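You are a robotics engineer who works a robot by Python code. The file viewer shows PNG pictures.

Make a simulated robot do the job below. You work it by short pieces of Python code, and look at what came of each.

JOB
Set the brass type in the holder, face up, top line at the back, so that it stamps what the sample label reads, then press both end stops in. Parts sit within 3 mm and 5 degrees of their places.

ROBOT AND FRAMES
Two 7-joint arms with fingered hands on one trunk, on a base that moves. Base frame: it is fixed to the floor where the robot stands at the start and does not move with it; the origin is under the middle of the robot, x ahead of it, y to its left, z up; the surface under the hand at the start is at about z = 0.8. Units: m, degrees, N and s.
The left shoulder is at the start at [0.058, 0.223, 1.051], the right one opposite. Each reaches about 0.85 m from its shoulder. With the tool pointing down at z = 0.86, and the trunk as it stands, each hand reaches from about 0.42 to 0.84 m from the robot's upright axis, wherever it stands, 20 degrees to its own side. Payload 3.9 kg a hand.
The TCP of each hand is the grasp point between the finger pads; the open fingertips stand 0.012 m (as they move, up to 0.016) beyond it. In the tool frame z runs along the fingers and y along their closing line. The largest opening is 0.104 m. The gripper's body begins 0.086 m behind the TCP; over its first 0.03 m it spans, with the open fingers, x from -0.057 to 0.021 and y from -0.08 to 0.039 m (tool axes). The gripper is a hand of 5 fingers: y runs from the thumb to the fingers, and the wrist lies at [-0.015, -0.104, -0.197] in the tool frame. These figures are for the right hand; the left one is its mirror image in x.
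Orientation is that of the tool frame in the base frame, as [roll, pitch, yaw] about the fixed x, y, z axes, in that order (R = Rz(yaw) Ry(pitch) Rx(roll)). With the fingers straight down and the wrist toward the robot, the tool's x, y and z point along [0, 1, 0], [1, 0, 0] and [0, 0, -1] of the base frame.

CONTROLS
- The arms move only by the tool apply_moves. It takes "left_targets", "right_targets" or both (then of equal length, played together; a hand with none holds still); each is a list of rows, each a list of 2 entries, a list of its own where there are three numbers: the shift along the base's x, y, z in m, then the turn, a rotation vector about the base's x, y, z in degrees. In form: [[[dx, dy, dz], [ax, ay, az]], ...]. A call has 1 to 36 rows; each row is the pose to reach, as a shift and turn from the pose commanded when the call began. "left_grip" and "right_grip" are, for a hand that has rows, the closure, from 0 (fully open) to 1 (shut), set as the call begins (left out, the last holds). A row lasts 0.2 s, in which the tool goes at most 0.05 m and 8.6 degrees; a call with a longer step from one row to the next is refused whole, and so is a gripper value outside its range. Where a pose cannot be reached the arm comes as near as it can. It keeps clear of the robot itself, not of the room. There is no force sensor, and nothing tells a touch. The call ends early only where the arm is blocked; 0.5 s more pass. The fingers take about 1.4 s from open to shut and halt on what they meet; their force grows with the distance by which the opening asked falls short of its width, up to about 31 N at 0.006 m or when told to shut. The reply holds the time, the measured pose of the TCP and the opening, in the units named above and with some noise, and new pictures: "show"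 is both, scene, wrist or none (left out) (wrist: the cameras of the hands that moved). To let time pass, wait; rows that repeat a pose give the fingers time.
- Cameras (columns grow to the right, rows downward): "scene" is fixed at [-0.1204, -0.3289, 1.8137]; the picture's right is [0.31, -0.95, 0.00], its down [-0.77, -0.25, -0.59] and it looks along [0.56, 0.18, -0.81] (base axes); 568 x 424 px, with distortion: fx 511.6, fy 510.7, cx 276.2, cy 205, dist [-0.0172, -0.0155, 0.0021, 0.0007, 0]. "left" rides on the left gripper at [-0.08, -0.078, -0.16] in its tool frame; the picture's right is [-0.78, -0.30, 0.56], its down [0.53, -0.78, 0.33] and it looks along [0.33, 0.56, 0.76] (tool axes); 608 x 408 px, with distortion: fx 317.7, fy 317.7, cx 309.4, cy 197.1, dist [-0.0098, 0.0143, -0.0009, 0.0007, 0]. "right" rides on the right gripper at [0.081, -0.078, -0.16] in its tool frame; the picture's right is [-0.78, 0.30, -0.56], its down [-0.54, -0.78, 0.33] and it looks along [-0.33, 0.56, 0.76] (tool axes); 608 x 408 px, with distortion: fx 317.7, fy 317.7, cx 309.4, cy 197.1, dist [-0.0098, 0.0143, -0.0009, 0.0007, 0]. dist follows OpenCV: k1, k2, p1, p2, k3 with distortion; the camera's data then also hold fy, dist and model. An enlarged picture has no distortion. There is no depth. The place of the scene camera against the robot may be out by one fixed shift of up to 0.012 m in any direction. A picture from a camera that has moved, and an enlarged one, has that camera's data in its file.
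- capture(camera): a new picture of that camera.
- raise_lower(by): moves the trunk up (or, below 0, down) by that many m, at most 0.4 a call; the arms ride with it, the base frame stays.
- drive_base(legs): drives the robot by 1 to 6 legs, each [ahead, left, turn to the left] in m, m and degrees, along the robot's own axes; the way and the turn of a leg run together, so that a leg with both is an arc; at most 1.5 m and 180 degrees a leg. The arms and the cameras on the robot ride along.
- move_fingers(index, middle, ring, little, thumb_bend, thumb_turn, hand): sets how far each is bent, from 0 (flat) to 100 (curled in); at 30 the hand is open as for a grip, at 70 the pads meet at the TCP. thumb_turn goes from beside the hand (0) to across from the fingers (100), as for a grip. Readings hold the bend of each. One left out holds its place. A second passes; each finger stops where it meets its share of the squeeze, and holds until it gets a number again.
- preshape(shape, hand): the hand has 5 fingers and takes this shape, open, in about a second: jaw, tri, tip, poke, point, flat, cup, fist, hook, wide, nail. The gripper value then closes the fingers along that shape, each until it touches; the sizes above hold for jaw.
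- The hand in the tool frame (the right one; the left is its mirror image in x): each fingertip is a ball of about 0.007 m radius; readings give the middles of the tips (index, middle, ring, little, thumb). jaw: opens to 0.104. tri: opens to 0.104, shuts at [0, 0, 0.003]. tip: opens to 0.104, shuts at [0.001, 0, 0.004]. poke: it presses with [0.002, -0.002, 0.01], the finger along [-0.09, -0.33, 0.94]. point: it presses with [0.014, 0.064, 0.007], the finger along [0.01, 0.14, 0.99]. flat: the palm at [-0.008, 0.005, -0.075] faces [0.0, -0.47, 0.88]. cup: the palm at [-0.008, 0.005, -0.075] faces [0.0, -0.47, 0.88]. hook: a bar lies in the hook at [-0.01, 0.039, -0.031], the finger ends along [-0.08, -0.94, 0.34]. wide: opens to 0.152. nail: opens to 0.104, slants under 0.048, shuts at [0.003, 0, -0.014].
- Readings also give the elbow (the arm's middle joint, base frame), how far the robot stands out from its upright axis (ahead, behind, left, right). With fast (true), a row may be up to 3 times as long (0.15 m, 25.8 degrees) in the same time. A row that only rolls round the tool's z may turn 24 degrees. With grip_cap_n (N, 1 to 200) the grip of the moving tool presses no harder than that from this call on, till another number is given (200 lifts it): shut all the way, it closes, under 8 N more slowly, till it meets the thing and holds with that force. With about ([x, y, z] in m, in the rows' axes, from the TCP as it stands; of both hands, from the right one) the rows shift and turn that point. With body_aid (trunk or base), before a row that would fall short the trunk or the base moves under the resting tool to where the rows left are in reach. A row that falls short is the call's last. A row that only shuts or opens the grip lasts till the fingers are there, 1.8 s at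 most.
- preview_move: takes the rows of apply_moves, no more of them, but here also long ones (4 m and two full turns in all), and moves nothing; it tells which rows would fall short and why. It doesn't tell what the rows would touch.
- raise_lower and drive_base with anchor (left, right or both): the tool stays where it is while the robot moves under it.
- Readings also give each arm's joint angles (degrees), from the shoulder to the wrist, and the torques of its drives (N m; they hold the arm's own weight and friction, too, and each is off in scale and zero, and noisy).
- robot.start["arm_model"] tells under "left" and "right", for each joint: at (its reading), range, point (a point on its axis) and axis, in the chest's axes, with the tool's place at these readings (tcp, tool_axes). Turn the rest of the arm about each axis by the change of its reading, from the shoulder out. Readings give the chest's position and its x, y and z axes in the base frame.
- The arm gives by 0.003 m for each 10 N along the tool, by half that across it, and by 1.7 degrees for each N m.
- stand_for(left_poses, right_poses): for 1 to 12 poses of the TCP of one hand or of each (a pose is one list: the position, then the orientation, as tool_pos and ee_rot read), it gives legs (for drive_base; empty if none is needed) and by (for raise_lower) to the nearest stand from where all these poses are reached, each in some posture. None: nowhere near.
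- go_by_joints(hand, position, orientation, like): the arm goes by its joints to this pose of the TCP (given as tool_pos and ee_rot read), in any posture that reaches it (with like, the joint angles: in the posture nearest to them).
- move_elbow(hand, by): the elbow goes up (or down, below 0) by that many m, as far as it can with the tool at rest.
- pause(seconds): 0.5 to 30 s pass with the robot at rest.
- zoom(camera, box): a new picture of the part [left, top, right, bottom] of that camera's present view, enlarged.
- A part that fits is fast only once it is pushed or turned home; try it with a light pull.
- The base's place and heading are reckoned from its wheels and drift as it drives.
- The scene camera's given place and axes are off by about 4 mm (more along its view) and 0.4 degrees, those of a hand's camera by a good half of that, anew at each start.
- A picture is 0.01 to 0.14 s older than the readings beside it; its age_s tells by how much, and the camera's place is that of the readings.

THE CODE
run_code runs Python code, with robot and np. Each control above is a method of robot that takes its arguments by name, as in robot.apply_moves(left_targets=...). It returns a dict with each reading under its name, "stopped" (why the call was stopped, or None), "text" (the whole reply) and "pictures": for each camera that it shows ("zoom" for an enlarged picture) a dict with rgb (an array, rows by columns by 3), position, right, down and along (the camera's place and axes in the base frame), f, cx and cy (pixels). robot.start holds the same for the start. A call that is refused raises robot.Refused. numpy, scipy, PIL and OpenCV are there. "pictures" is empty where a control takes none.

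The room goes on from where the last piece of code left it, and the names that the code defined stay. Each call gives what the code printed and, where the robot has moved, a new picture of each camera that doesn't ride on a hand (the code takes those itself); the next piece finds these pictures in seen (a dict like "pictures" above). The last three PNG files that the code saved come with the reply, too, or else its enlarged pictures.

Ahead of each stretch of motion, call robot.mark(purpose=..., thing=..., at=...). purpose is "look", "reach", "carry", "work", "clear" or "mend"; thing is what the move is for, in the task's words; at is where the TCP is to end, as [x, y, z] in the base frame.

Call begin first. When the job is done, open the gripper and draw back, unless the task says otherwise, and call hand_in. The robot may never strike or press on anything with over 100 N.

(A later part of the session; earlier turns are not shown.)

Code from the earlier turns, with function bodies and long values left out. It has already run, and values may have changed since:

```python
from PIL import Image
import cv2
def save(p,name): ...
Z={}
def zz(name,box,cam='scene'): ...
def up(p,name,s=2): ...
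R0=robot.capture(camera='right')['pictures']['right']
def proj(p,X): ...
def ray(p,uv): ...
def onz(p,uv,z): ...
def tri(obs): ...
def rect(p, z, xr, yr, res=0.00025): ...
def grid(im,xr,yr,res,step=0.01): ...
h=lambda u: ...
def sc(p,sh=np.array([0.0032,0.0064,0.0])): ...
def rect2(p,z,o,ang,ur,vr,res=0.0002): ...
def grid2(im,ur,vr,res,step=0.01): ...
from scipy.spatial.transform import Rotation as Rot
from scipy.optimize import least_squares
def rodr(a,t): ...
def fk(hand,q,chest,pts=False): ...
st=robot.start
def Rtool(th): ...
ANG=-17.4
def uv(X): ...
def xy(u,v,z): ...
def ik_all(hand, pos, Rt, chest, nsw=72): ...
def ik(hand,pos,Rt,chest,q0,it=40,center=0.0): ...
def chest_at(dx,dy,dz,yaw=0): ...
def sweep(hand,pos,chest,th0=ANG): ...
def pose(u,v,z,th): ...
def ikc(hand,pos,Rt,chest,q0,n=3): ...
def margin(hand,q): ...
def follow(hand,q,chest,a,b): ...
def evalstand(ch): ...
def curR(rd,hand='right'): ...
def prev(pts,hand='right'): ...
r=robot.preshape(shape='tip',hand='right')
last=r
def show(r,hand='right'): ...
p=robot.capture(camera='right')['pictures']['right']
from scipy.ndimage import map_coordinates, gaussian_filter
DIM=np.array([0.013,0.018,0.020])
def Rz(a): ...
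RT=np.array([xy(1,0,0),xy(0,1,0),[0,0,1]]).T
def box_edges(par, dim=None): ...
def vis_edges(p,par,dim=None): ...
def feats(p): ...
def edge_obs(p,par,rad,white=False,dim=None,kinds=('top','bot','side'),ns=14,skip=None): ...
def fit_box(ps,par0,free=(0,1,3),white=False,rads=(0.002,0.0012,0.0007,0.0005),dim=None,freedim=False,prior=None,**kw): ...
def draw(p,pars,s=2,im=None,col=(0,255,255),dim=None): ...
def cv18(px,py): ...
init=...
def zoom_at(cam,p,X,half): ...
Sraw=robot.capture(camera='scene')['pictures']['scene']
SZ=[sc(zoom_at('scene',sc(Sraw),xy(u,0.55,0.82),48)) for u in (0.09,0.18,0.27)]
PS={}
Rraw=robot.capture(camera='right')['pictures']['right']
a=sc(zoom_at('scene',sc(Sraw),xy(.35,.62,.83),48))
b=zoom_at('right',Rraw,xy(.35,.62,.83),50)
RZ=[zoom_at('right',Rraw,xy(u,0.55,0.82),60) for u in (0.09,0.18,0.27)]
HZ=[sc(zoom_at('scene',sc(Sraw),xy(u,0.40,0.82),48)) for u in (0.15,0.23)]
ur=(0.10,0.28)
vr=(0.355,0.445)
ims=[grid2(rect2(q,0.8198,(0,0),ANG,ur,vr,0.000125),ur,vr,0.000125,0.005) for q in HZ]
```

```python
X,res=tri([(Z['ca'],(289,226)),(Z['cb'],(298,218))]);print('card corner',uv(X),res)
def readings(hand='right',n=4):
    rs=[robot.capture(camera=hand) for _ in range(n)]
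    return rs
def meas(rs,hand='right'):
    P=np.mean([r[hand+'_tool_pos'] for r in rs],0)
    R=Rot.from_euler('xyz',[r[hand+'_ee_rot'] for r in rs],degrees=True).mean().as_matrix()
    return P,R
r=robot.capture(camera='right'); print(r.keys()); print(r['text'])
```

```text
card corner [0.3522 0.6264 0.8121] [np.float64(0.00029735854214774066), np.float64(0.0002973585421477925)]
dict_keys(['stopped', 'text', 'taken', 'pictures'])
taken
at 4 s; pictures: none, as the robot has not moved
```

```python
for i in range(3):
    p=robot.capture(camera='right')['pictures']['right']; print(p['position'],p['right'],p['along'])
def smooth_path(W,rad=0.02,n=400):
    # W: list of [u,v,z,th]; corners rounded
    W=np.array(W,float); pts=[W[0]]
    for i in range(1,len(W)-1):
        a,b,c=W[i-1],W[i],W[i+1]
        la=np.linalg.norm((b-a)[:3]); lc=np.linalg.norm((c-b)[:3])
        fa=min(rad/max(la,1e-6),0.5 if i>1 else 0.6); fc=min(rad/max(lc,1e-6),0.5 if i<len(W)-2 else 0.6)
        p0=b+(a-b)*fa; p2=b+(c-b)*fc
        pts+=list(np.linspace(pts[-1],p0,40)[1:])
        for t in np.linspace(0,1,30)[1:]: pts.append((1-t)**2*p0+2*t*(1-t)*b+t*t*p2)
    pts+=list(np.linspace(pts[-1],W[-1],40)[1:])
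    return np.array(pts)
def timed(P,vmax=0.035,wmax=14,v0=0.008,v1=0.006,acc=0.012):
    d=np.diff(P,axis=0); ds=np.maximum(np.linalg.norm(d[:,:3],axis=1),np.abs(d[:,3])/wmax*vmax)+1e-9
    s=np.r_[0,np.cumsum(ds)]; sm=(s[1:]+s[:-1])/2
    v=np.minimum(vmax,np.minimum(np.sqrt((v0*.7)**2+2*acc*sm),np.sqrt((v1*.7)**2+2*acc*(s[-1]-sm))))
    t=np.r_[0,np.cumsum(ds/v)]; n=max(int(np.ceil(t[-1])),1); tt=np.linspace(0,t[-1],n+1)[1:]
    return np.stack([np.interp(tt,t,P[:,k]) for k in range(4)],1)
CMD={}
def state_from(rd,hand='right',near=0):
    th=rd[hand+'_ee_rot'][2]-90-ANG; th=(th-near+180)%360-180+near
    return np.r_[uv(rd[hand+'_tool_pos']),th]
def rows_of(T,c0,extra=None):
    rows=[]
    for i,t in enumerate(T):
        R=Rz(t[3]-c0[3])
        if extra is not None: R=R@Rot.from_rotvec(np.array(extra)*(i+1)/len(T),degrees=True).as_matrix()
        rv=Rot.from_matrix(R).as_rotvec(degrees=True)
        rows.append([[float(x) for x in xy(*(t[:3]-c0[:3]))],[float(x) for x in rv]])
    return rows
LOG=[]
def go(W,grip=None,hand='right',rad=0.02,extra=None,cap=None,hold=0,pre=0,**kw):
    global last
    c0=CMD[hand]; kw.setdefault('wmax',8.2)
    T=timed(smooth_path([c0]+list(W),rad),**kw)
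    T=np.array([c0]*pre+list(T)+[T[-1]]*hold)
    args={hand+'_targets':rows_of(T,c0,extra)}
    if grip is not None: args[hand+'_grip']=float(grip)
    if cap is not None: args['grip_cap_n']=cap
    r=robot.apply_moves(**args); last=r; CMD[hand]=T[-1].copy()
    m=state_from(r,hand,T[-1][3]); LOG.append((CMD[hand].copy(),r))
    print(f"t {r['time_s']} rows {len(T)} stop {r['stopped']} at {m} err(mm) {((m-T[-1])*[1e3,1e3,1e3,1]).round(1)} rot {r[hand+'_ee_rot']} w {r[hand+'_width']} tips {r[hand+'_fingertips'][0]} {r[hand+'_fingertips'][4]}")
    return r
def gv(w): return 1-w/0.104
def mark(purpose,thing,c): robot.mark(purpose=purpose,thing=thing,at=[float(x) for x in xy(*c[:3])])
CMD['right']=state_from(last); print(CMD)
E=PS['E']; tgt=[E[0]+0.0008,E[1]-0.001,0.855,0]
mark('reach','brass type E',[tgt[0],tgt[1],0.823])
r=go([[0.30,0.56,0.92,3],tgt],grip=gv(0.030),rad=0.05); show(r)
p=robot.capture(camera='right')['pictures']['right']; up(p,'z0.png')
```

```text
[ 0.2815 -0.4053  1.2502] [ 0.2971 -0.7773  0.5545] [ 0.5538 -0.3328 -0.7632]
[ 0.2815 -0.4053  1.2502] [ 0.2971 -0.7773  0.5545] [ 0.5538 -0.3328 -0.7632]
[ 0.2815 -0.4053  1.2502] [ 0.2971 -0.7773  0.5545] [ 0.5538 -0.3328 -0.7632]
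{'right': array([ 0.3554,  0.4863,  1.0899, 17.4   ])}
t 7.2 rows 10 stop None at [0.308  0.5917 0.8589 0.2   ] err(mm) [-2.6 -0.5  3.9  0.2] rot [-179.9, 0.0, 72.8] w 0.0289 tips [-0.0001, 0.0218, 0.0033] [-0.0006, -0.023, 0.0031]
t 7.2 stopped None uvz [0.308  0.5917 0.8589] rot [-179.9, 0.0, 72.8] w 0.0289 bend [58.0, 93.0, 95.0, 96.0, 58.0, 100.0] 
 tips [[-0.0001, 0.0218, 0.0033], [-0.0084, -0.0034, -0.0466], [-0.0248, -0.0068, -0.0547], [-0.0363, -0.0082, -0.0614], [-0.0006, -0.023, 0.0031]] 
 q [35.3, 73.4, -53.9, 96.7, 43.4, -47.7, 53.2]
at 7 s; pictures: scene, z0.png
```

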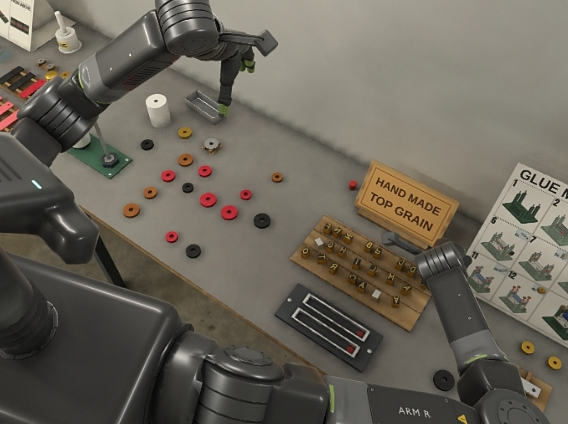

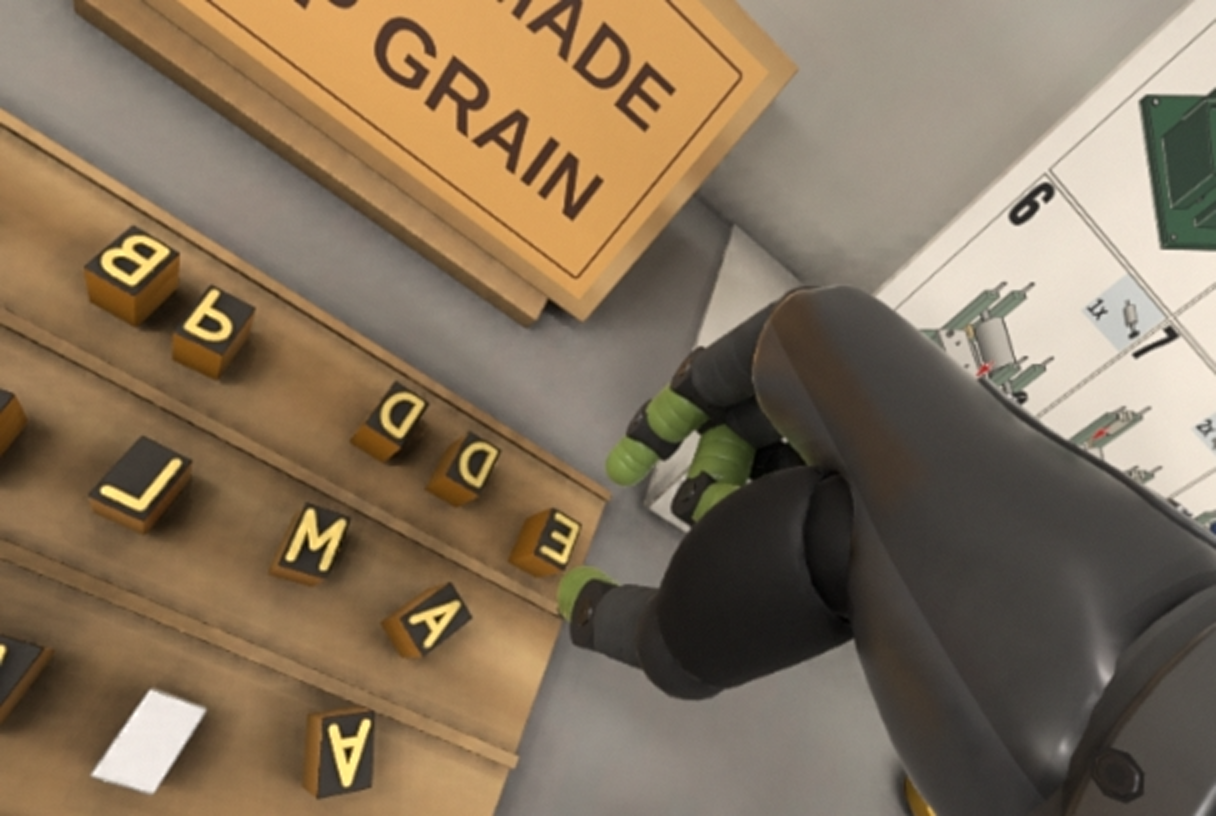

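```python
print(r['text'])
CAMT=dict(pos=np.array([0.081,-0.078,-0.16]))
def camR(p):
    M=np.array([p['right'],p['down'],p['along']]).T; U,_,Vt=np.linalg.svd(M); return U@Vt
# camera-in-tool from start data
Rt0=Rot.from_euler('xyz',st['right_ee_rot'],degrees=True).as_matrix()
print(Rt0.T@(R0['position']-np.array(st['right_tool_pos'])), (Rt0.T@camR(R0)).T)
Rt1=curR(r); print(Rt1.T@(p['position']-np.array(r['right_tool_pos'])), (Rt1.T@camR(p)).T)
Rraw=p
for k in ['E','D2','D1','A2','M','A3','L','P','B','S2']:
    c=PS[k]; pz=zoom_at('right',Rraw,xy(*c[:3])-[0,0,0.008],50)
    par,info=fit_box([pz],c,white=k[0]=='S',rads=(0.003,0.002,0.001,0.0006,0.0004)); 
    par2,info2=fit_box([pz],par,free=(0,1,2,3),white=k[0]=='S',rads=(0.0006,0.0004)); 
    print(k,(par-c)[:4]*[1e3,1e3,1e3,1],info,(par2-c)[:4]*[1e3,1e3,1e3,1],info2)
    if k=='E': pe=pz;pare=par
im=draw(pe,[pare])
def draw_tips(im,p,r,s=2,hand='right'):
    Rt=curR(r,hand)
    for i in (0,4):
        X=np.array(r[hand+'_tool_pos'])+Rt@np.array(r[hand+'_fingertips'][i]); c=(proj(p,X)+.5)*s-.5; rad=0.007*p['f']/((X-p['position'])@p['along'])*s
        cv2.circle(im,tuple(c.astype(int)),int(rad),(255,0,255),1)
    return im
Image.fromarray(draw_tips(im,pe,r)).save('z0.png')
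```

```text
time_s: 7.2
left_tool_pos: [0.5025, -0.049, 1.2261]
left_ee_rot: [179.8, -0.3, 90.0]
left_width: 0.1037
left_shape: jaw
left_bend: [30.0, 30.0, 30.0, 30.0, 30.0, 97.0]
left_fingertips: [[-0.0057, 0.0578, 0.0033], [0.0105, 0.0598, 0.0039], [0.0291, 0.0602, 0.0003], [0.0433, 0.0575, -0.0189], [0.0004, -0.0589, 0.0015]]
left_joint angles: [89.1, -0.3, -50.4, 85.1, 42.0, -116.3, 59.2]
left_joint torques: [17.14, 0.0, 4.48, 3.63, -0.62, 0.25, -0.05]
left_elbow: [0.3403, 0.2038, 1.2375]
right_tool_pos: [0.4725, -0.4708, 0.8589]
right_ee_rot: [-179.9, 0.0, 72.8]
right_width: 0.0289
right_shape: tip
right_bend: [58.0, 93.0, 95.0, 96.0, 58.0, 100.0]
right_fingertips: [[-0.0001, 0.0218, 0.0033], [-0.0084, -0.0034, -0.0466], [-0.0248, -0.0068, -0.0547], [-0.0363, -0.0082, -0.0614], [-0.0006, -0.023, 0.0031]]
right_joint angles: [35.3, 73.4, -53.9, 96.7, 43.4, -47.7, 53.2]
right_joint torques: [9.86, 10.18, 6.47, 1.55, -0.43, 0.55, -0.21]
right_elbow: [0.0875, -0.5316, 1.1458]
right joints allow a turn about the tool's z of: [160.0, -120.0]
trunk travel left (down, up): [-0.345, 0.046]
robot x, y, heading: [0.0002, 0.0032, -0.1]
stands out: [0.578, 0.335, 0.281, 0.608]
chest position: [-0.0202, -0.0089, 1.2316]
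chest axes: [[0.9999, -0.0001, -0.0144], [0.0002, 1.0, 0.0064], [0.0144, -0.0064, 0.9999]]
[ 0.0789 -0.078  -0.1595] [[-0.7748  0.2969 -0.5581]
 [-0.5356 -0.7773  0.33  ]
 [-0.3359  0.5546  0.7613]]
[ 0.0804 -0.077  -0.1604] [[-0.7768  0.2967 -0.5555]
 [-0.5347 -0.7767  0.333 ]
 [-0.3326  0.5557  0.762 ]]
E [ 1.5094 -1.298   0.     -0.2396] (105, 115) [ 0.4238 -2.3036  2.6678 -0.5262] (116, 116)
D2 [ 0.7676 -1.0459  0.      0.2563] (93, 115) [-0.0564 -2.5765  3.8256 -0.7719] (115, 116)
D1 [ 0.0821 -0.8182  0.     -1.1345] (79, 100) [-0.1835 -2.6724  4.4414 -0.4557] (100, 101)
A2 [ 0.8541 -1.9501  0.     -0.7798] (96, 115) [ 0.0159 -2.5196  3.2895 -1.395 ] (116, 116)
M [ 0.0917 -1.9435  0.      0.1157] (93, 114) [-0.1908 -2.5989  4.1379 -0.733 ] (116, 116)
A3 [ 0.8013 -2.6619  0.     -0.0915] (86, 112) [ 0.0394 -2.6771  3.5933  0.0779] (115, 116)
L [-0.7873 -1.8711  0.     -0.7997] (85, 115) [-0.3531 -2.3744  3.6314 -0.2787] (116, 116)
P [-1.0129 -0.7228  0.      0.0453] (85, 115) [-0.3533 -2.0576  3.4823  0.9094] (116, 116)
B [-1.7242 -0.5947  0.     -1.2194] (62, 115) [-0.7058 -1.87    3.2084 -0.6852] (116, 116)
S2 [-0.4934 -1.5952  0.     -0.5104] (39, 56) [-0.4472 -1.3114  3.5384 -0.5444] (60, 60)
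at 7 s; pictures: z0.png
```

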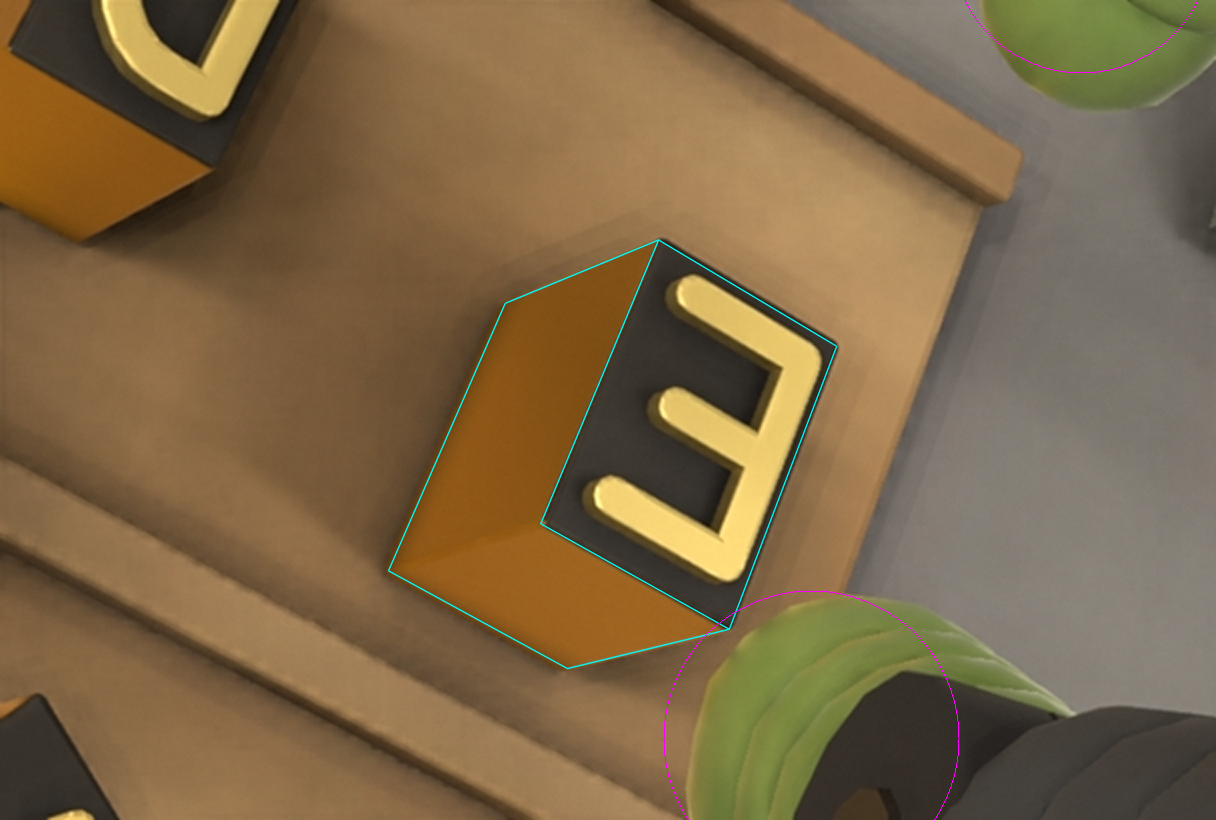

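```python
CALS=[(st,R0),(r,Rraw)]
def cam_in_tool():
    ts=[];Rs=[]
    for rd,p in CALS:
        Rt=curR(rd); ts.append(Rt.T@(p['position']-np.array(rd['right_tool_pos']))); Rs.append(Rt.T@camR(p))
    return np.mean(ts,0),Rot.from_matrix(Rs).mean().as_matrix(),np.std(ts,0)
tC,RC,_=cam_in_tool(); tC=np.array([0.0805,-0.0778,-0.160]); 
def tool_of(p):
    R=camR(p)@RC.T; return p['position']-R@tC,R
P,R=tool_of(Rraw); print(uv(P),Rot.from_matrix(R).as_euler('xyz',degrees=True))
pz=zoom_at('right',Rraw,P,70); 
im=cv2.resize(pz['rgb'],None,fx=2,fy=2,interpolation=cv2.INTER_CUBIC)
def draw_tips(im,p,r,s=2,off=np.zeros(3)):
    P,Rt=tool_of(p)
    for i in (0,4):
        X=P+Rt@(np.array(r['right_fingertips'][i])+off); d=X-p['position']; d/=np.linalg.norm(d); a=np.cross(d,[0,0,1]);a/=np.linalg.norm(a);b=np.cross(d,a)
        t=np.linspace(0,2*np.pi,60)[:,None]; c=((proj(p,X+0.007*(np.cos(t)*a+np.sin(t)*b))+.5)*s-.5)*16
        cv2.polylines(im,[c.astype(np.int32)],True,(255,0,255),1,cv2.LINE_AA,4)
    return im
Image.fromarray(draw_tips(im,pz,r)).save('z0.png'); Z['tips']=pz
```

```text
[0.3077 0.5926 0.8592] [-179.9323   -0.1105   72.8158]
at 7 s; pictures: z0.png
```

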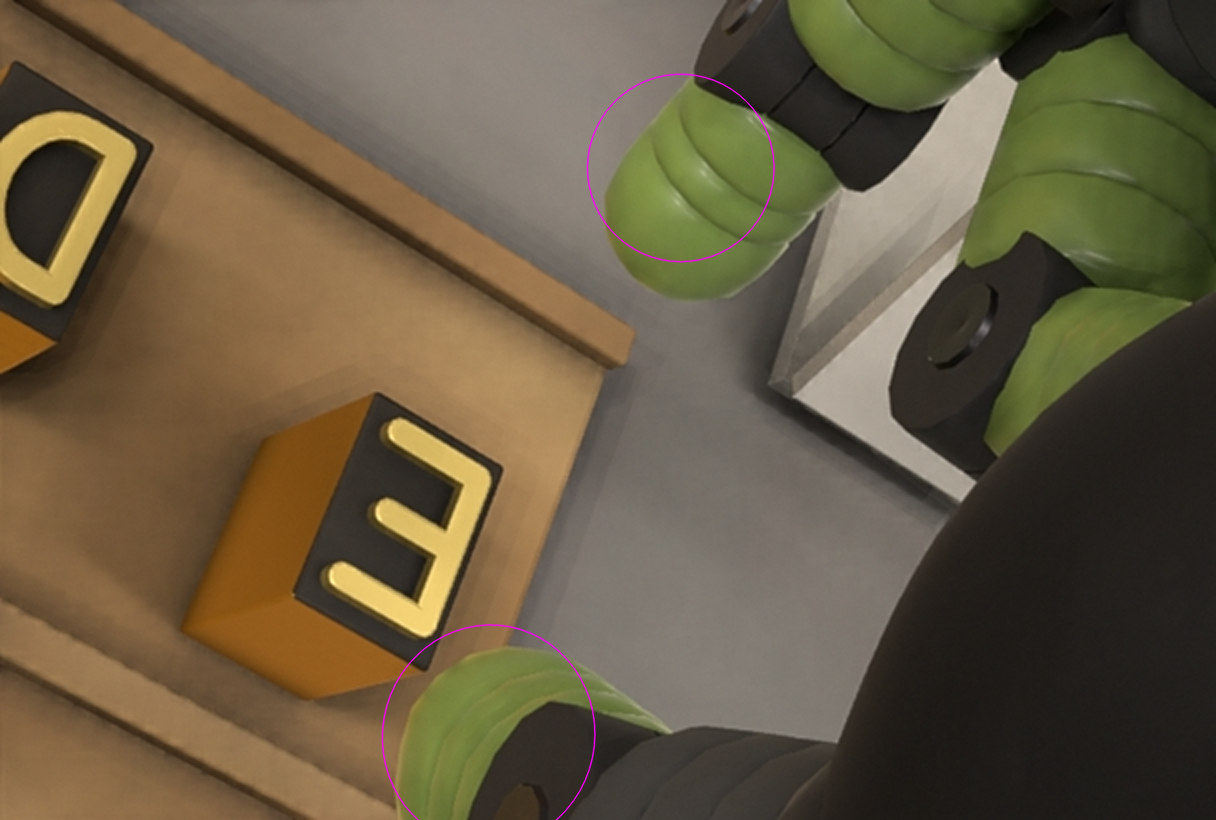

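```python
ZT=0.8263
PIN=np.array([-0.002,-0.002,0.003])
def look():
    global Rraw
    Rraw=robot.capture(camera='right')['pictures']['right']; CALS.append((last,Rraw))
    P,R=tool_of(Rraw); e=Rot.from_matrix(R).as_euler('xyz',degrees=True)
    near=CMD['right'][3]; th=(e[2]-90-ANG-near+180)%360-180+near
    s=np.r_[uv(P),th]; tilt=Rot.from_matrix(Rtool(ANG+th)@R.T).as_rotvec(degrees=True)
    print('cam state',s,'vs cmd',((s-CMD['right'])*[1e3,1e3,1e3,1]).round(2),'tilt',tilt.round(2))
    return s,R,tilt
def see(par,free=(0,1,3),white=False,rads=(0.003,0.002,0.001,0.0006,0.0004),half=50,**kw):
    pz=zoom_at('right',Rraw,xy(*par[:3])-[0,0,0.008],half)
    par,info=fit_box([pz],par,free=free,white=white,rads=rads,**kw); return par,info,pz
def tcp_for(c,th,depth):
    # tcp state so that the ball centres are `depth` under point c (u,v,z)
    o=RT.T@Rtool(ANG+th)@PIN
    return np.r_[np.array(c[:3])-o-[0,0,depth],th]
s,R,tilt=look(); CMD['right']=s
c=PS['E'].copy(); c[2]=ZT; c[1]-=0.0025
par,info,pz=see(c); print(par,info)
g=tcp_for(par,par[3],0.0048); print(g)
go([g+[0,0,0.012,0],g],rad=0.008,vmax=0.014,v0=0.008,v1=0.004,acc=0.006)
s,R,tilt=look()
par2,info,pz=see(par); print(par2,info, 'miss',(tcp_for(par2,par2[3],0.0048)-s)*[1e3,1e3,1e3,1])
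pz=zoom_at('right',Rraw,xy(*par[:3]),60)
Image.fromarray(draw_tips(draw(pz,[par2]),pz,last,off=np.array([-.0019,-.0014,0]))).save('z0.png')
```

```text
cam state [0.3077 0.5926 0.8592 0.2158] vs cmd [-2.85  0.47  4.15  0.22] tilt [-0.13 -0.03 -0.  ]
[ 0.3098  0.5905  0.8263 -0.5424  0.      0.    ] (115, 115)
[ 0.3079  0.5925  0.8245 -0.5424]
t 8.5 rows 4 stop None at [ 0.3093  0.5914  0.8228 -0.8   ] err(mm) [ 1.5 -1.2 -1.7 -0.3] rot [-179.6, 0.0, 71.8] w 0.0289 tips [-0.0001, 0.0218, 0.0033] [-0.0006, -0.023, 0.0031]
cam state [ 0.308   0.5915  0.8234 -0.8624] vs cmd [ 0.09 -1.01 -1.12 -0.32] tilt [-0.24 -0.11 -0.  ]
[ 0.3104  0.5891  0.8263 -0.5915  0.      0.    ] (111, 115) miss [ 0.4359 -0.3852  1.1167  0.2709]
at 8 s; pictures: scene, z0.png
```

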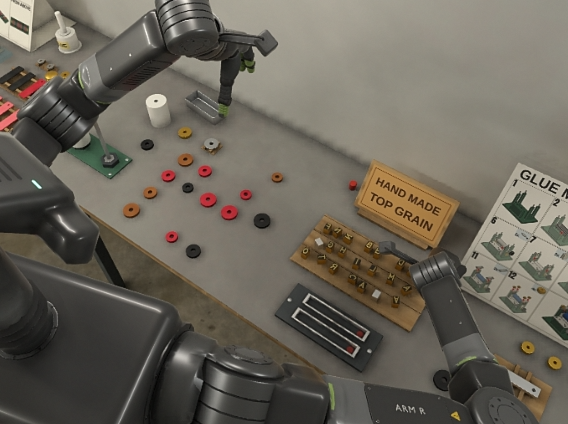

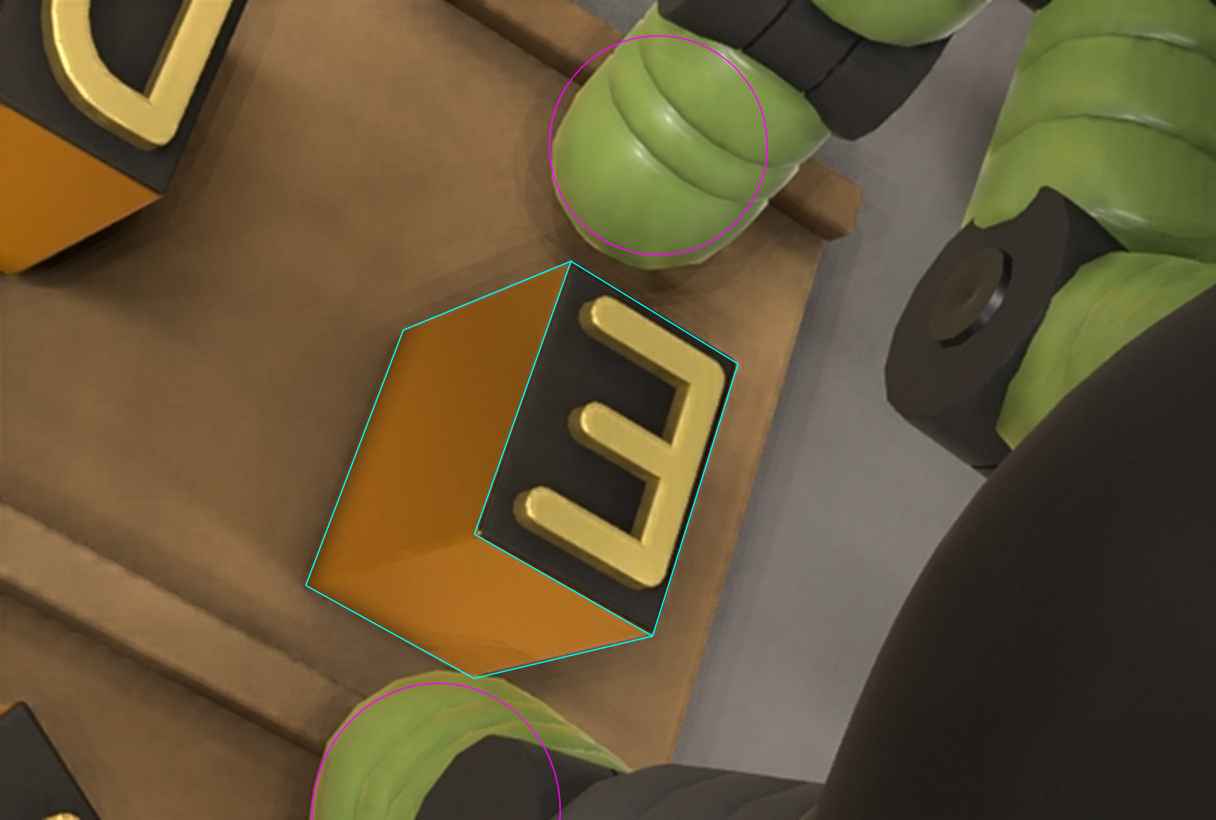

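```python
def rel(par,p):
    P,R=tool_of(p); C,N=box_edges(par); c=C[:4].mean(0)
    Rp=np.array([N[1],N[2],np.cross(N[1],N[2])]).T   # piece axes: right, up(back), top
    return R.T@(c-P), R.T@Rp
def prel(par,p):
    t,Rr_=rel(par,p); M=np.array([[-1,0,0],[0,1,0],[0,0,-1.]])
    return (t*1e3).round(2), Rot.from_matrix(M@Rr_).as_rotvec(degrees=True).round(2)
par3,info,pz=see(par2,free=(0,1,2,3),rads=(0.0007,0.0004,0.0003)); print(par3,info,prel(par3,Rraw))
pp,dd,info=fit_box([pz],par3,free=(0,1,3),freedim=True,rads=(0.0004,0.0003)); print(pp,dd,info)
r=go([CMD['right']],grip=1.0,cap=10); show(r)
s,R,tilt=look()
par4,info,pz=see(par3,free=(0,1,2,3,4,5),half=60); print(par4,info,prel(par4,Rraw))
Image.fromarray(draw_tips(draw(pz,[par4]),pz,last,off=np.array([-.0019,-.0014,0]))).save('z0.png')
```

```text
[ 0.3105  0.5893  0.826  -0.5291  0.      0.    ] (116, 116) (array([-2.58, -2.22, -2.63]), array([ 0.18, -0.2 ,  0.33]))
[ 0.3105  0.5893  0.826  -0.4494  0.      0.    ] [0.0128 0.0179 0.0205] (118, 118)
t 10.0 rows 1 stop None at [ 0.3091  0.5903  0.8226 -0.8   ] err(mm) [ 1.2 -2.2 -1.9 -0.3] rot [-179.6, 0.0, 71.8] w 0.0131 tips [0.001, 0.0118, 0.0039] [0.0005, -0.016, 0.0028]
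t 10.0 stopped None uvz [0.3091 0.5903 0.8226] rot [-179.6, 0.0, 71.8] w 0.0131 bend [65.0, 96.0, 99.0, 100.0, 64.0, 100.0] 
 tips [[0.001, 0.0118, 0.0039], [-0.0085, -0.0031, -0.0514], [-0.0253, -0.008, -0.0604], [-0.0366, -0.0082, -0.0665], [0.0005, -0.016, 0.0028]] 
 q [32.6, 70.0, -54.4, 92.6, 39.4, -44.9, 55.6]
cam state [ 0.3092  0.592   0.8219 -0.715 ] vs cmd [ 1.32 -0.54 -2.57 -0.17] tilt [-0.26 -0.13 -0.  ]
[ 0.3119  0.5896  0.8245  0.5007 -0.5811  0.5235] (69, 70) (array([-2.69, -2.35, -2.54]), array([-0.38,  0.31,  1.22]))
at 10 s; pictures: scene, z0.png
```

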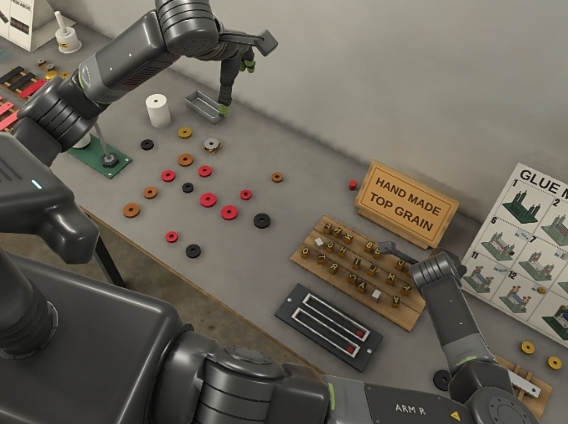

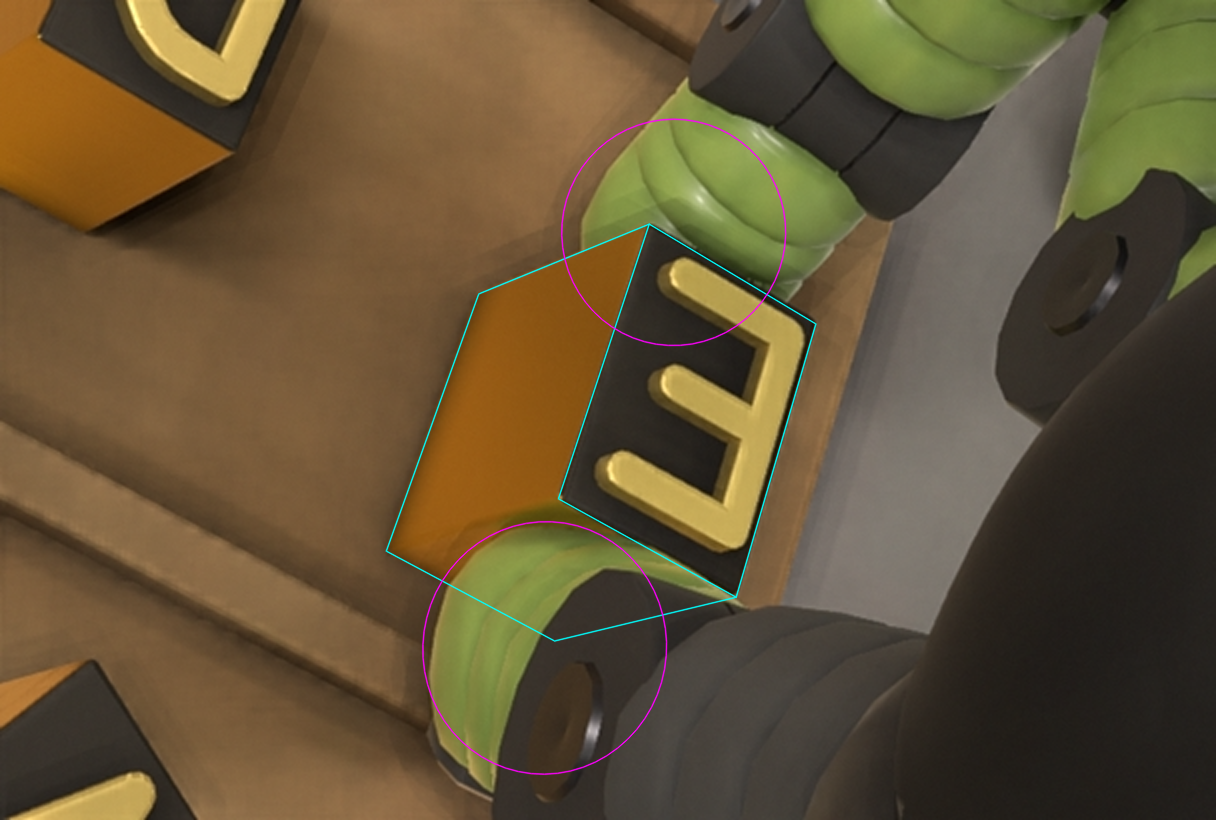

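```python
mark('carry','brass type E',[0.127,0.411,0.833])
c=CMD['right']; 
go([[c[0],c[1],0.868,c[3]],[0.1286,0.4107,0.868,-1.0],[0.1286,0.4107,0.851,-1.0]],rad=0.02)
s,R,tilt=look(); up(Rraw,'z0.png')
def unrel(t,Rr_,p):
    P,R=tool_of(p); c=uv(P+R@t); Rp=RT.T@R@Rr_
    n=Rp[:,2]; ax=np.cross([0,0,1],n); rv=ax/max(np.linalg.norm(ax),1e-9)*np.degrees(np.arcsin(np.linalg.norm(ax)))
    Ry=Rot.from_rotvec(rv,degrees=True).as_matrix().T@Rp
    return np.r_[c,np.degrees(np.arctan2(Ry[1,0],Ry[0,0])),rv[0],rv[1]]
HELD=rel(par4,pz)
par5,info,pz=see(unrel(*HELD,Rraw),free=(0,1,2,3,4,5),half=110); print(par5,info,prel(par5,Rraw))
Image.fromarray(draw(pz,[par5])).save('z1.png')
```

```text
t 13.2 rows 11 stop None at [ 0.13    0.4085  0.8473 -0.9   ] err(mm) [ 1.4 -2.2 -3.7  0.1] rot [-179.8, -0.1, 71.7] w 0.0128 tips [0.001, 0.0118, 0.0039] [-0.0001, -0.0149, 0.0036]
cam state [ 0.1291  0.4095  0.8485 -0.9429] vs cmd [ 0.52 -1.16 -2.45  0.06] tilt [-0.22 -0.08 -0.  ]
[ 0.1307  0.4067  0.8525 -0.9932 -1.2047  0.9517] (62, 67) (array([-1.64, -2.84, -3.93]), array([-1.08,  0.75, -0.05]))
at 13 s; pictures: scene, z0.png, z1.png
```

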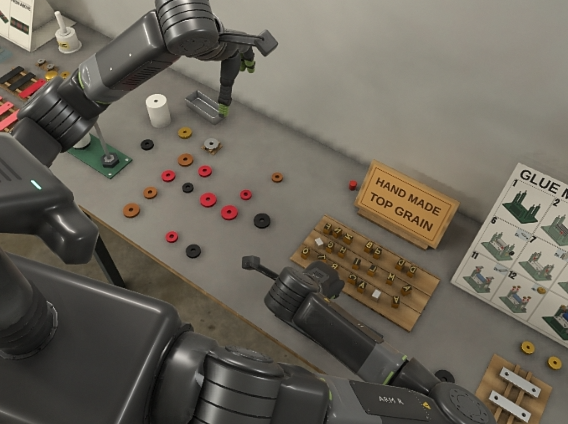

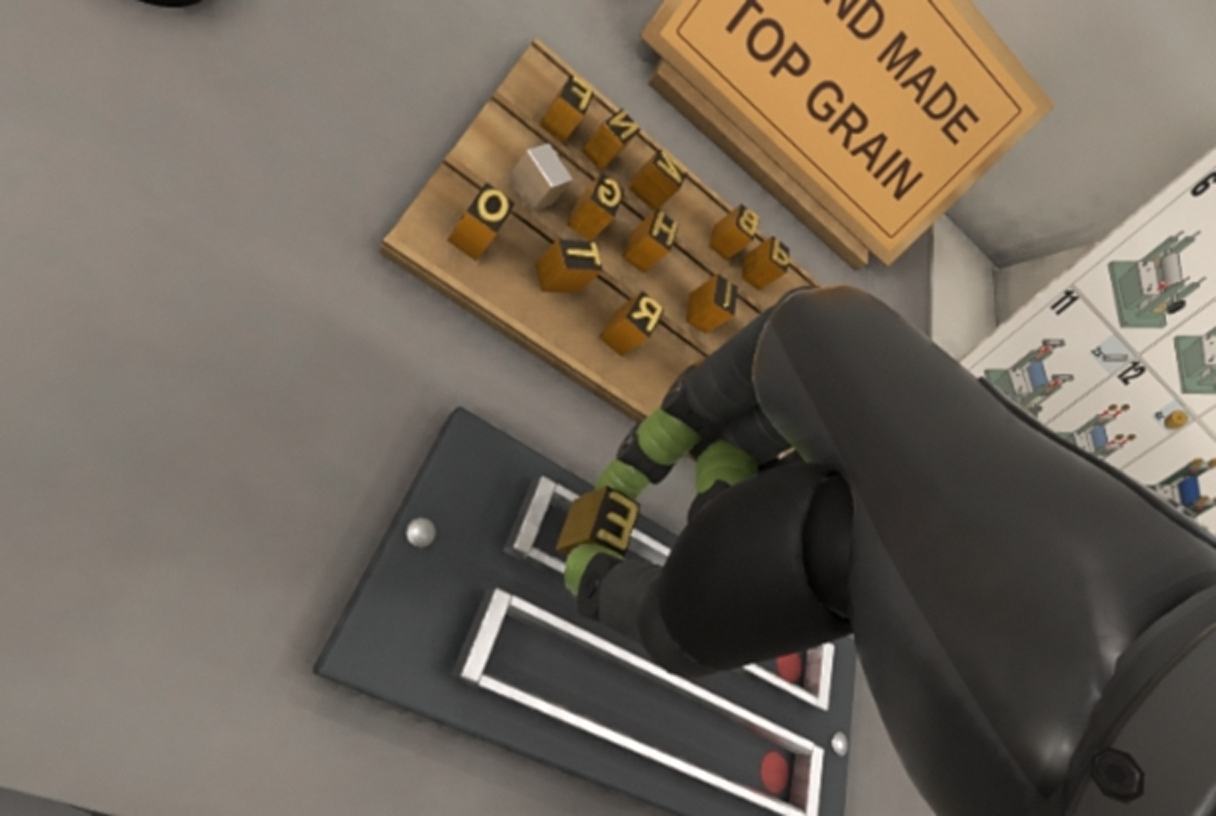

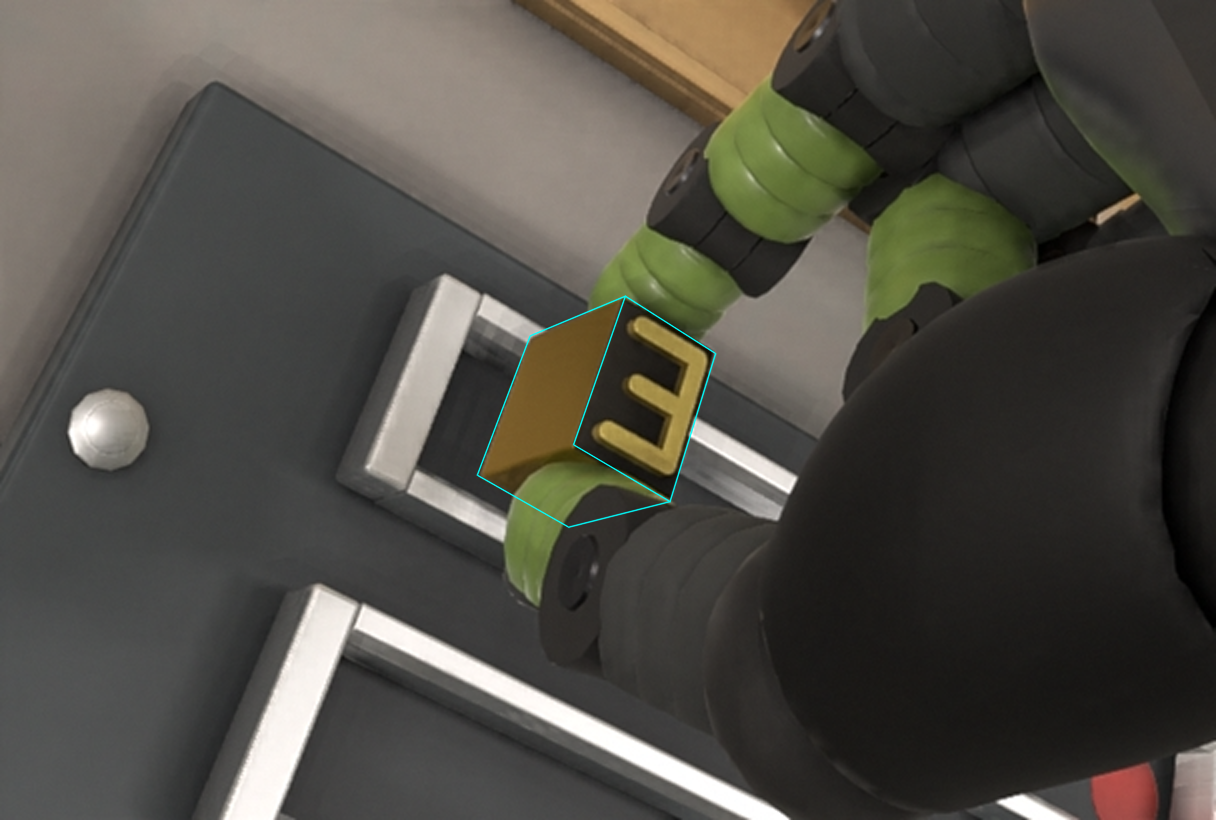

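```python
HD=np.array([0.137,0.040,0.01025,0.003,0.006])  # inner length, pitch, inner half width, wall, end block
def hpt(hp,a,b,dz=0.0):
    c,s_=np.cos(np.radians(hp[3])),np.sin(np.radians(hp[3])); a=np.asarray(a,float); b=np.asarray(b,float)
    u=hp[0]+c*a-s_*b; v=hp[1]+s_*a+c*b
    return np.stack([u,v,np.full_like(u,hp[2]+dz)],-1)@RT.T
def hsegs(D):
    L,Pt,w,t,e=D; S=[]
    for k in (0,1):
        o=-k*Pt
        S+=[((0,o+w+t),(L,o+w+t),(0,1)),((0,o+w),(L,o+w),(0,-1)),((0,o-w),(L,o-w),(0,1)),((0,o-w-t),(L,o-w-t),(0,-1)),
            ((0,o-w),(0,o+w),(1,0)),((-e,o-w),(-e,o+w),(-1,0)),((L,o-w),(L,o+w),(-1,0)),((L+e,o-w),(L+e,o+w),(1,0))]
    return S
def hobs(p,hp,D,rad):
    F=feats(p); H,W=F['L'].shape; obs=[]
    for si,(a,b,n) in enumerate(hsegs(D)):
        a=np.array(a);b=np.array(b);n=np.array(n,float); ns=int(np.linalg.norm(b-a)/0.0015)
        for s_ in np.linspace(0.05,0.95,ns):
            m=a+(b-a)*s_; X=hpt(hp,*m); N=hpt(hp,*(m+n))-X
            if (p['position']-X)@N>0.002: continue
            dpt=(X-p['position'])@p['along']; c=proj(p,X); d=proj(p,hpt(hp,*(m+(b-a)*0.01)))-c; d/=np.linalg.norm(d); nn=np.array([-d[1],d[0]])
            if nn@(proj(p,X+N*0.001)-c)<0: nn=-nn
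            ppm=p['f']/dpt; Rr_=max(rad*ppm,2.5); ts=np.arange(-Rr_,Rr_+.01,0.33); pts=c+ts[:,None]*nn
            if pts.min()<4 or pts[:,0].max()>W-5 or pts[:,1].max()>H-5: continue
            g=lambda im,q=pts:map_coordinates(im,[q[:,1],q[:,0]],order=1)
            I=np.exp(g(F['L'])); sc_=gaussian_filter(-np.gradient(I),1.0); k=int(np.argmax(sc_*np.exp(-0.5*(ts/Rr_)**2)))
            if k in (0,len(ts)-1): continue
            q=np.array([c+(ts[k]-3)*nn,c+(ts[k]+3)*nn]); Li=g(F['L'],q); Si=g(F['sat'],q)
            if Li[0]-Li[1]<0.45 or abs(Si[0])>0.09 or abs(Si[1])>0.12: continue
            obs.append((si,s_,c+ts[k]*nn,nn,ppm))
    return obs
def fit_holder(ps,hp0,free=(0,1,2,3),rads=(0.003,0.0015,0.0007),D=None,freeD=False,prior=None):
    hp=np.array(hp0,float); D=(HD if D is None else D).copy(); free=list(free); scl=np.array([1e-3,1e-3,1e-3,1.]); hp00=hp.copy()
    for rad in rads:
        O=[(p,hobs(p,hp,D,rad)) for p in ps]
        def un(x):
            a=hp.copy(); a[free]+=x[:len(free)]*scl[free]; return a,(D+x[len(free):]*1e-3 if freeD else D)
        def f(x):
            a,dd=un(x); S=hsegs(dd); A=np.array([s_[0] for s_ in S]);B=np.array([s_[1] for s_ in S]); out=[x*0.02]
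            for p,ob in O:
                if not ob: continue
                I=np.array([o[0] for o in ob]); s_=np.array([o[1] for o in ob])[:,None]; m=A[I]*(1-s_)+B[I]*s_
                c=proj(p,hpt(a,m[:,0],m[:,1])); out.append(((c-np.array([o[2] for o in ob]))*np.array([o[3] for o in ob])).sum(1)/np.array([o[4] for o in ob])*1e3)
            if prior is not None: out.append((a-hp00)/scl*np.array(prior))
            return np.concatenate(out)
        s_=least_squares(f,np.zeros(len(free)+(5 if freeD else 0)),loss='cauchy',f_scale=max(rad*200,0.12)); hp,D=un(s_.x)
    cnt=np.bincount([o[0] for p,ob in O for o in ob],minlength=16)
    return hp,D,(int((np.abs(s_.fun)<0.2).sum()),len(s_.fun),cnt.tolist())
def drawH(p,hp,im=None,s=2,col=(255,255,0),D=None):
    if im is None: im=cv2.resize(p['rgb'],None,fx=s,fy=s,interpolation=cv2.INTER_CUBIC)
    for a,b,n in hsegs(HD if D is None else D):
        t=np.linspace(0,1,12); X=hpt(hp,a[0]+(b[0]-a[0])*t,a[1]+(b[1]-a[1])*t); c=((proj(p,X)+.5)*s-.5)*16
        cv2.polylines(im,[c.astype(np.int32)],False,col,1,cv2.LINE_AA,4)
    return im
hs,Ds,info=fit_holder(HZ,[0.1235,0.409,0.823,0],free=(0,1,3),freeD=True); print(hs,Ds*1e3,info)
HZr=[zoom_at('right',Rraw,xy(0.135,0.39,0.823),90),zoom_at('right',Rraw,xy(0.225,0.385,0.823),80)]
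hp,_,info=fit_holder(HZr,[0.123,0.408,0.823,0],D=Ds); print(hp,info)
hp2,D2,info=fit_holder(HZr,hp,free=(0,1,3),D=Ds,freeD=True,rads=(0.0007,0.0005)); print(hp2,D2*1e3,info)
Image.fromarray(drawH(HZr[0],hp,D=Ds)).save('z0.png');Image.fromarray(drawH(HZr[1],hp,D=Ds)).save('z1.png')
for fr,pr in (((0,1,2,3,4,5),None),((0,1,3,4,5),None)):
    par5,info,pz=see(unrel(*HELD,Rraw),free=fr,half=50); print(par5,info,prel(par5,Rraw))
Image.fromarray(draw(pz,[par5])).save('z2.png')
```

```text
[0.1234 0.4087 0.823  0.0226] [136.9723  39.9156  10.3179   3.077    5.8828] (741, 741, [177, 0, 172, 0, 0, 25, 12, 0, 180, 0, 142, 0, 0, 13, 12, 0])
[ 0.1211  0.4091  0.8207 -0.1277] (278, 285, [16, 0, 18, 0, 13, 0, 0, 13, 136, 0, 61, 0, 13, 0, 0, 11])
[ 0.1212  0.4091  0.8207 -0.131 ] [136.9139  39.9658  10.3715   3.0967   5.7743] (287, 294, [16, 0, 21, 0, 13, 0, 0, 13, 137, 0, 62, 0, 13, 0, 0, 11])
[ 0.1314  0.4072  0.851  -0.3904 -0.9204  0.5124] (67, 68) (array([-2.32, -2.33, -2.49]), array([-0.78,  0.32,  0.55]))
[ 0.1314  0.4072  0.8511 -0.3869 -0.8781  0.508 ] (66, 67) (array([-2.29, -2.36, -2.54]), array([-0.74,  0.31,  0.55]))
at 13 s; pictures: z0.png, z1.png, z2.png
```

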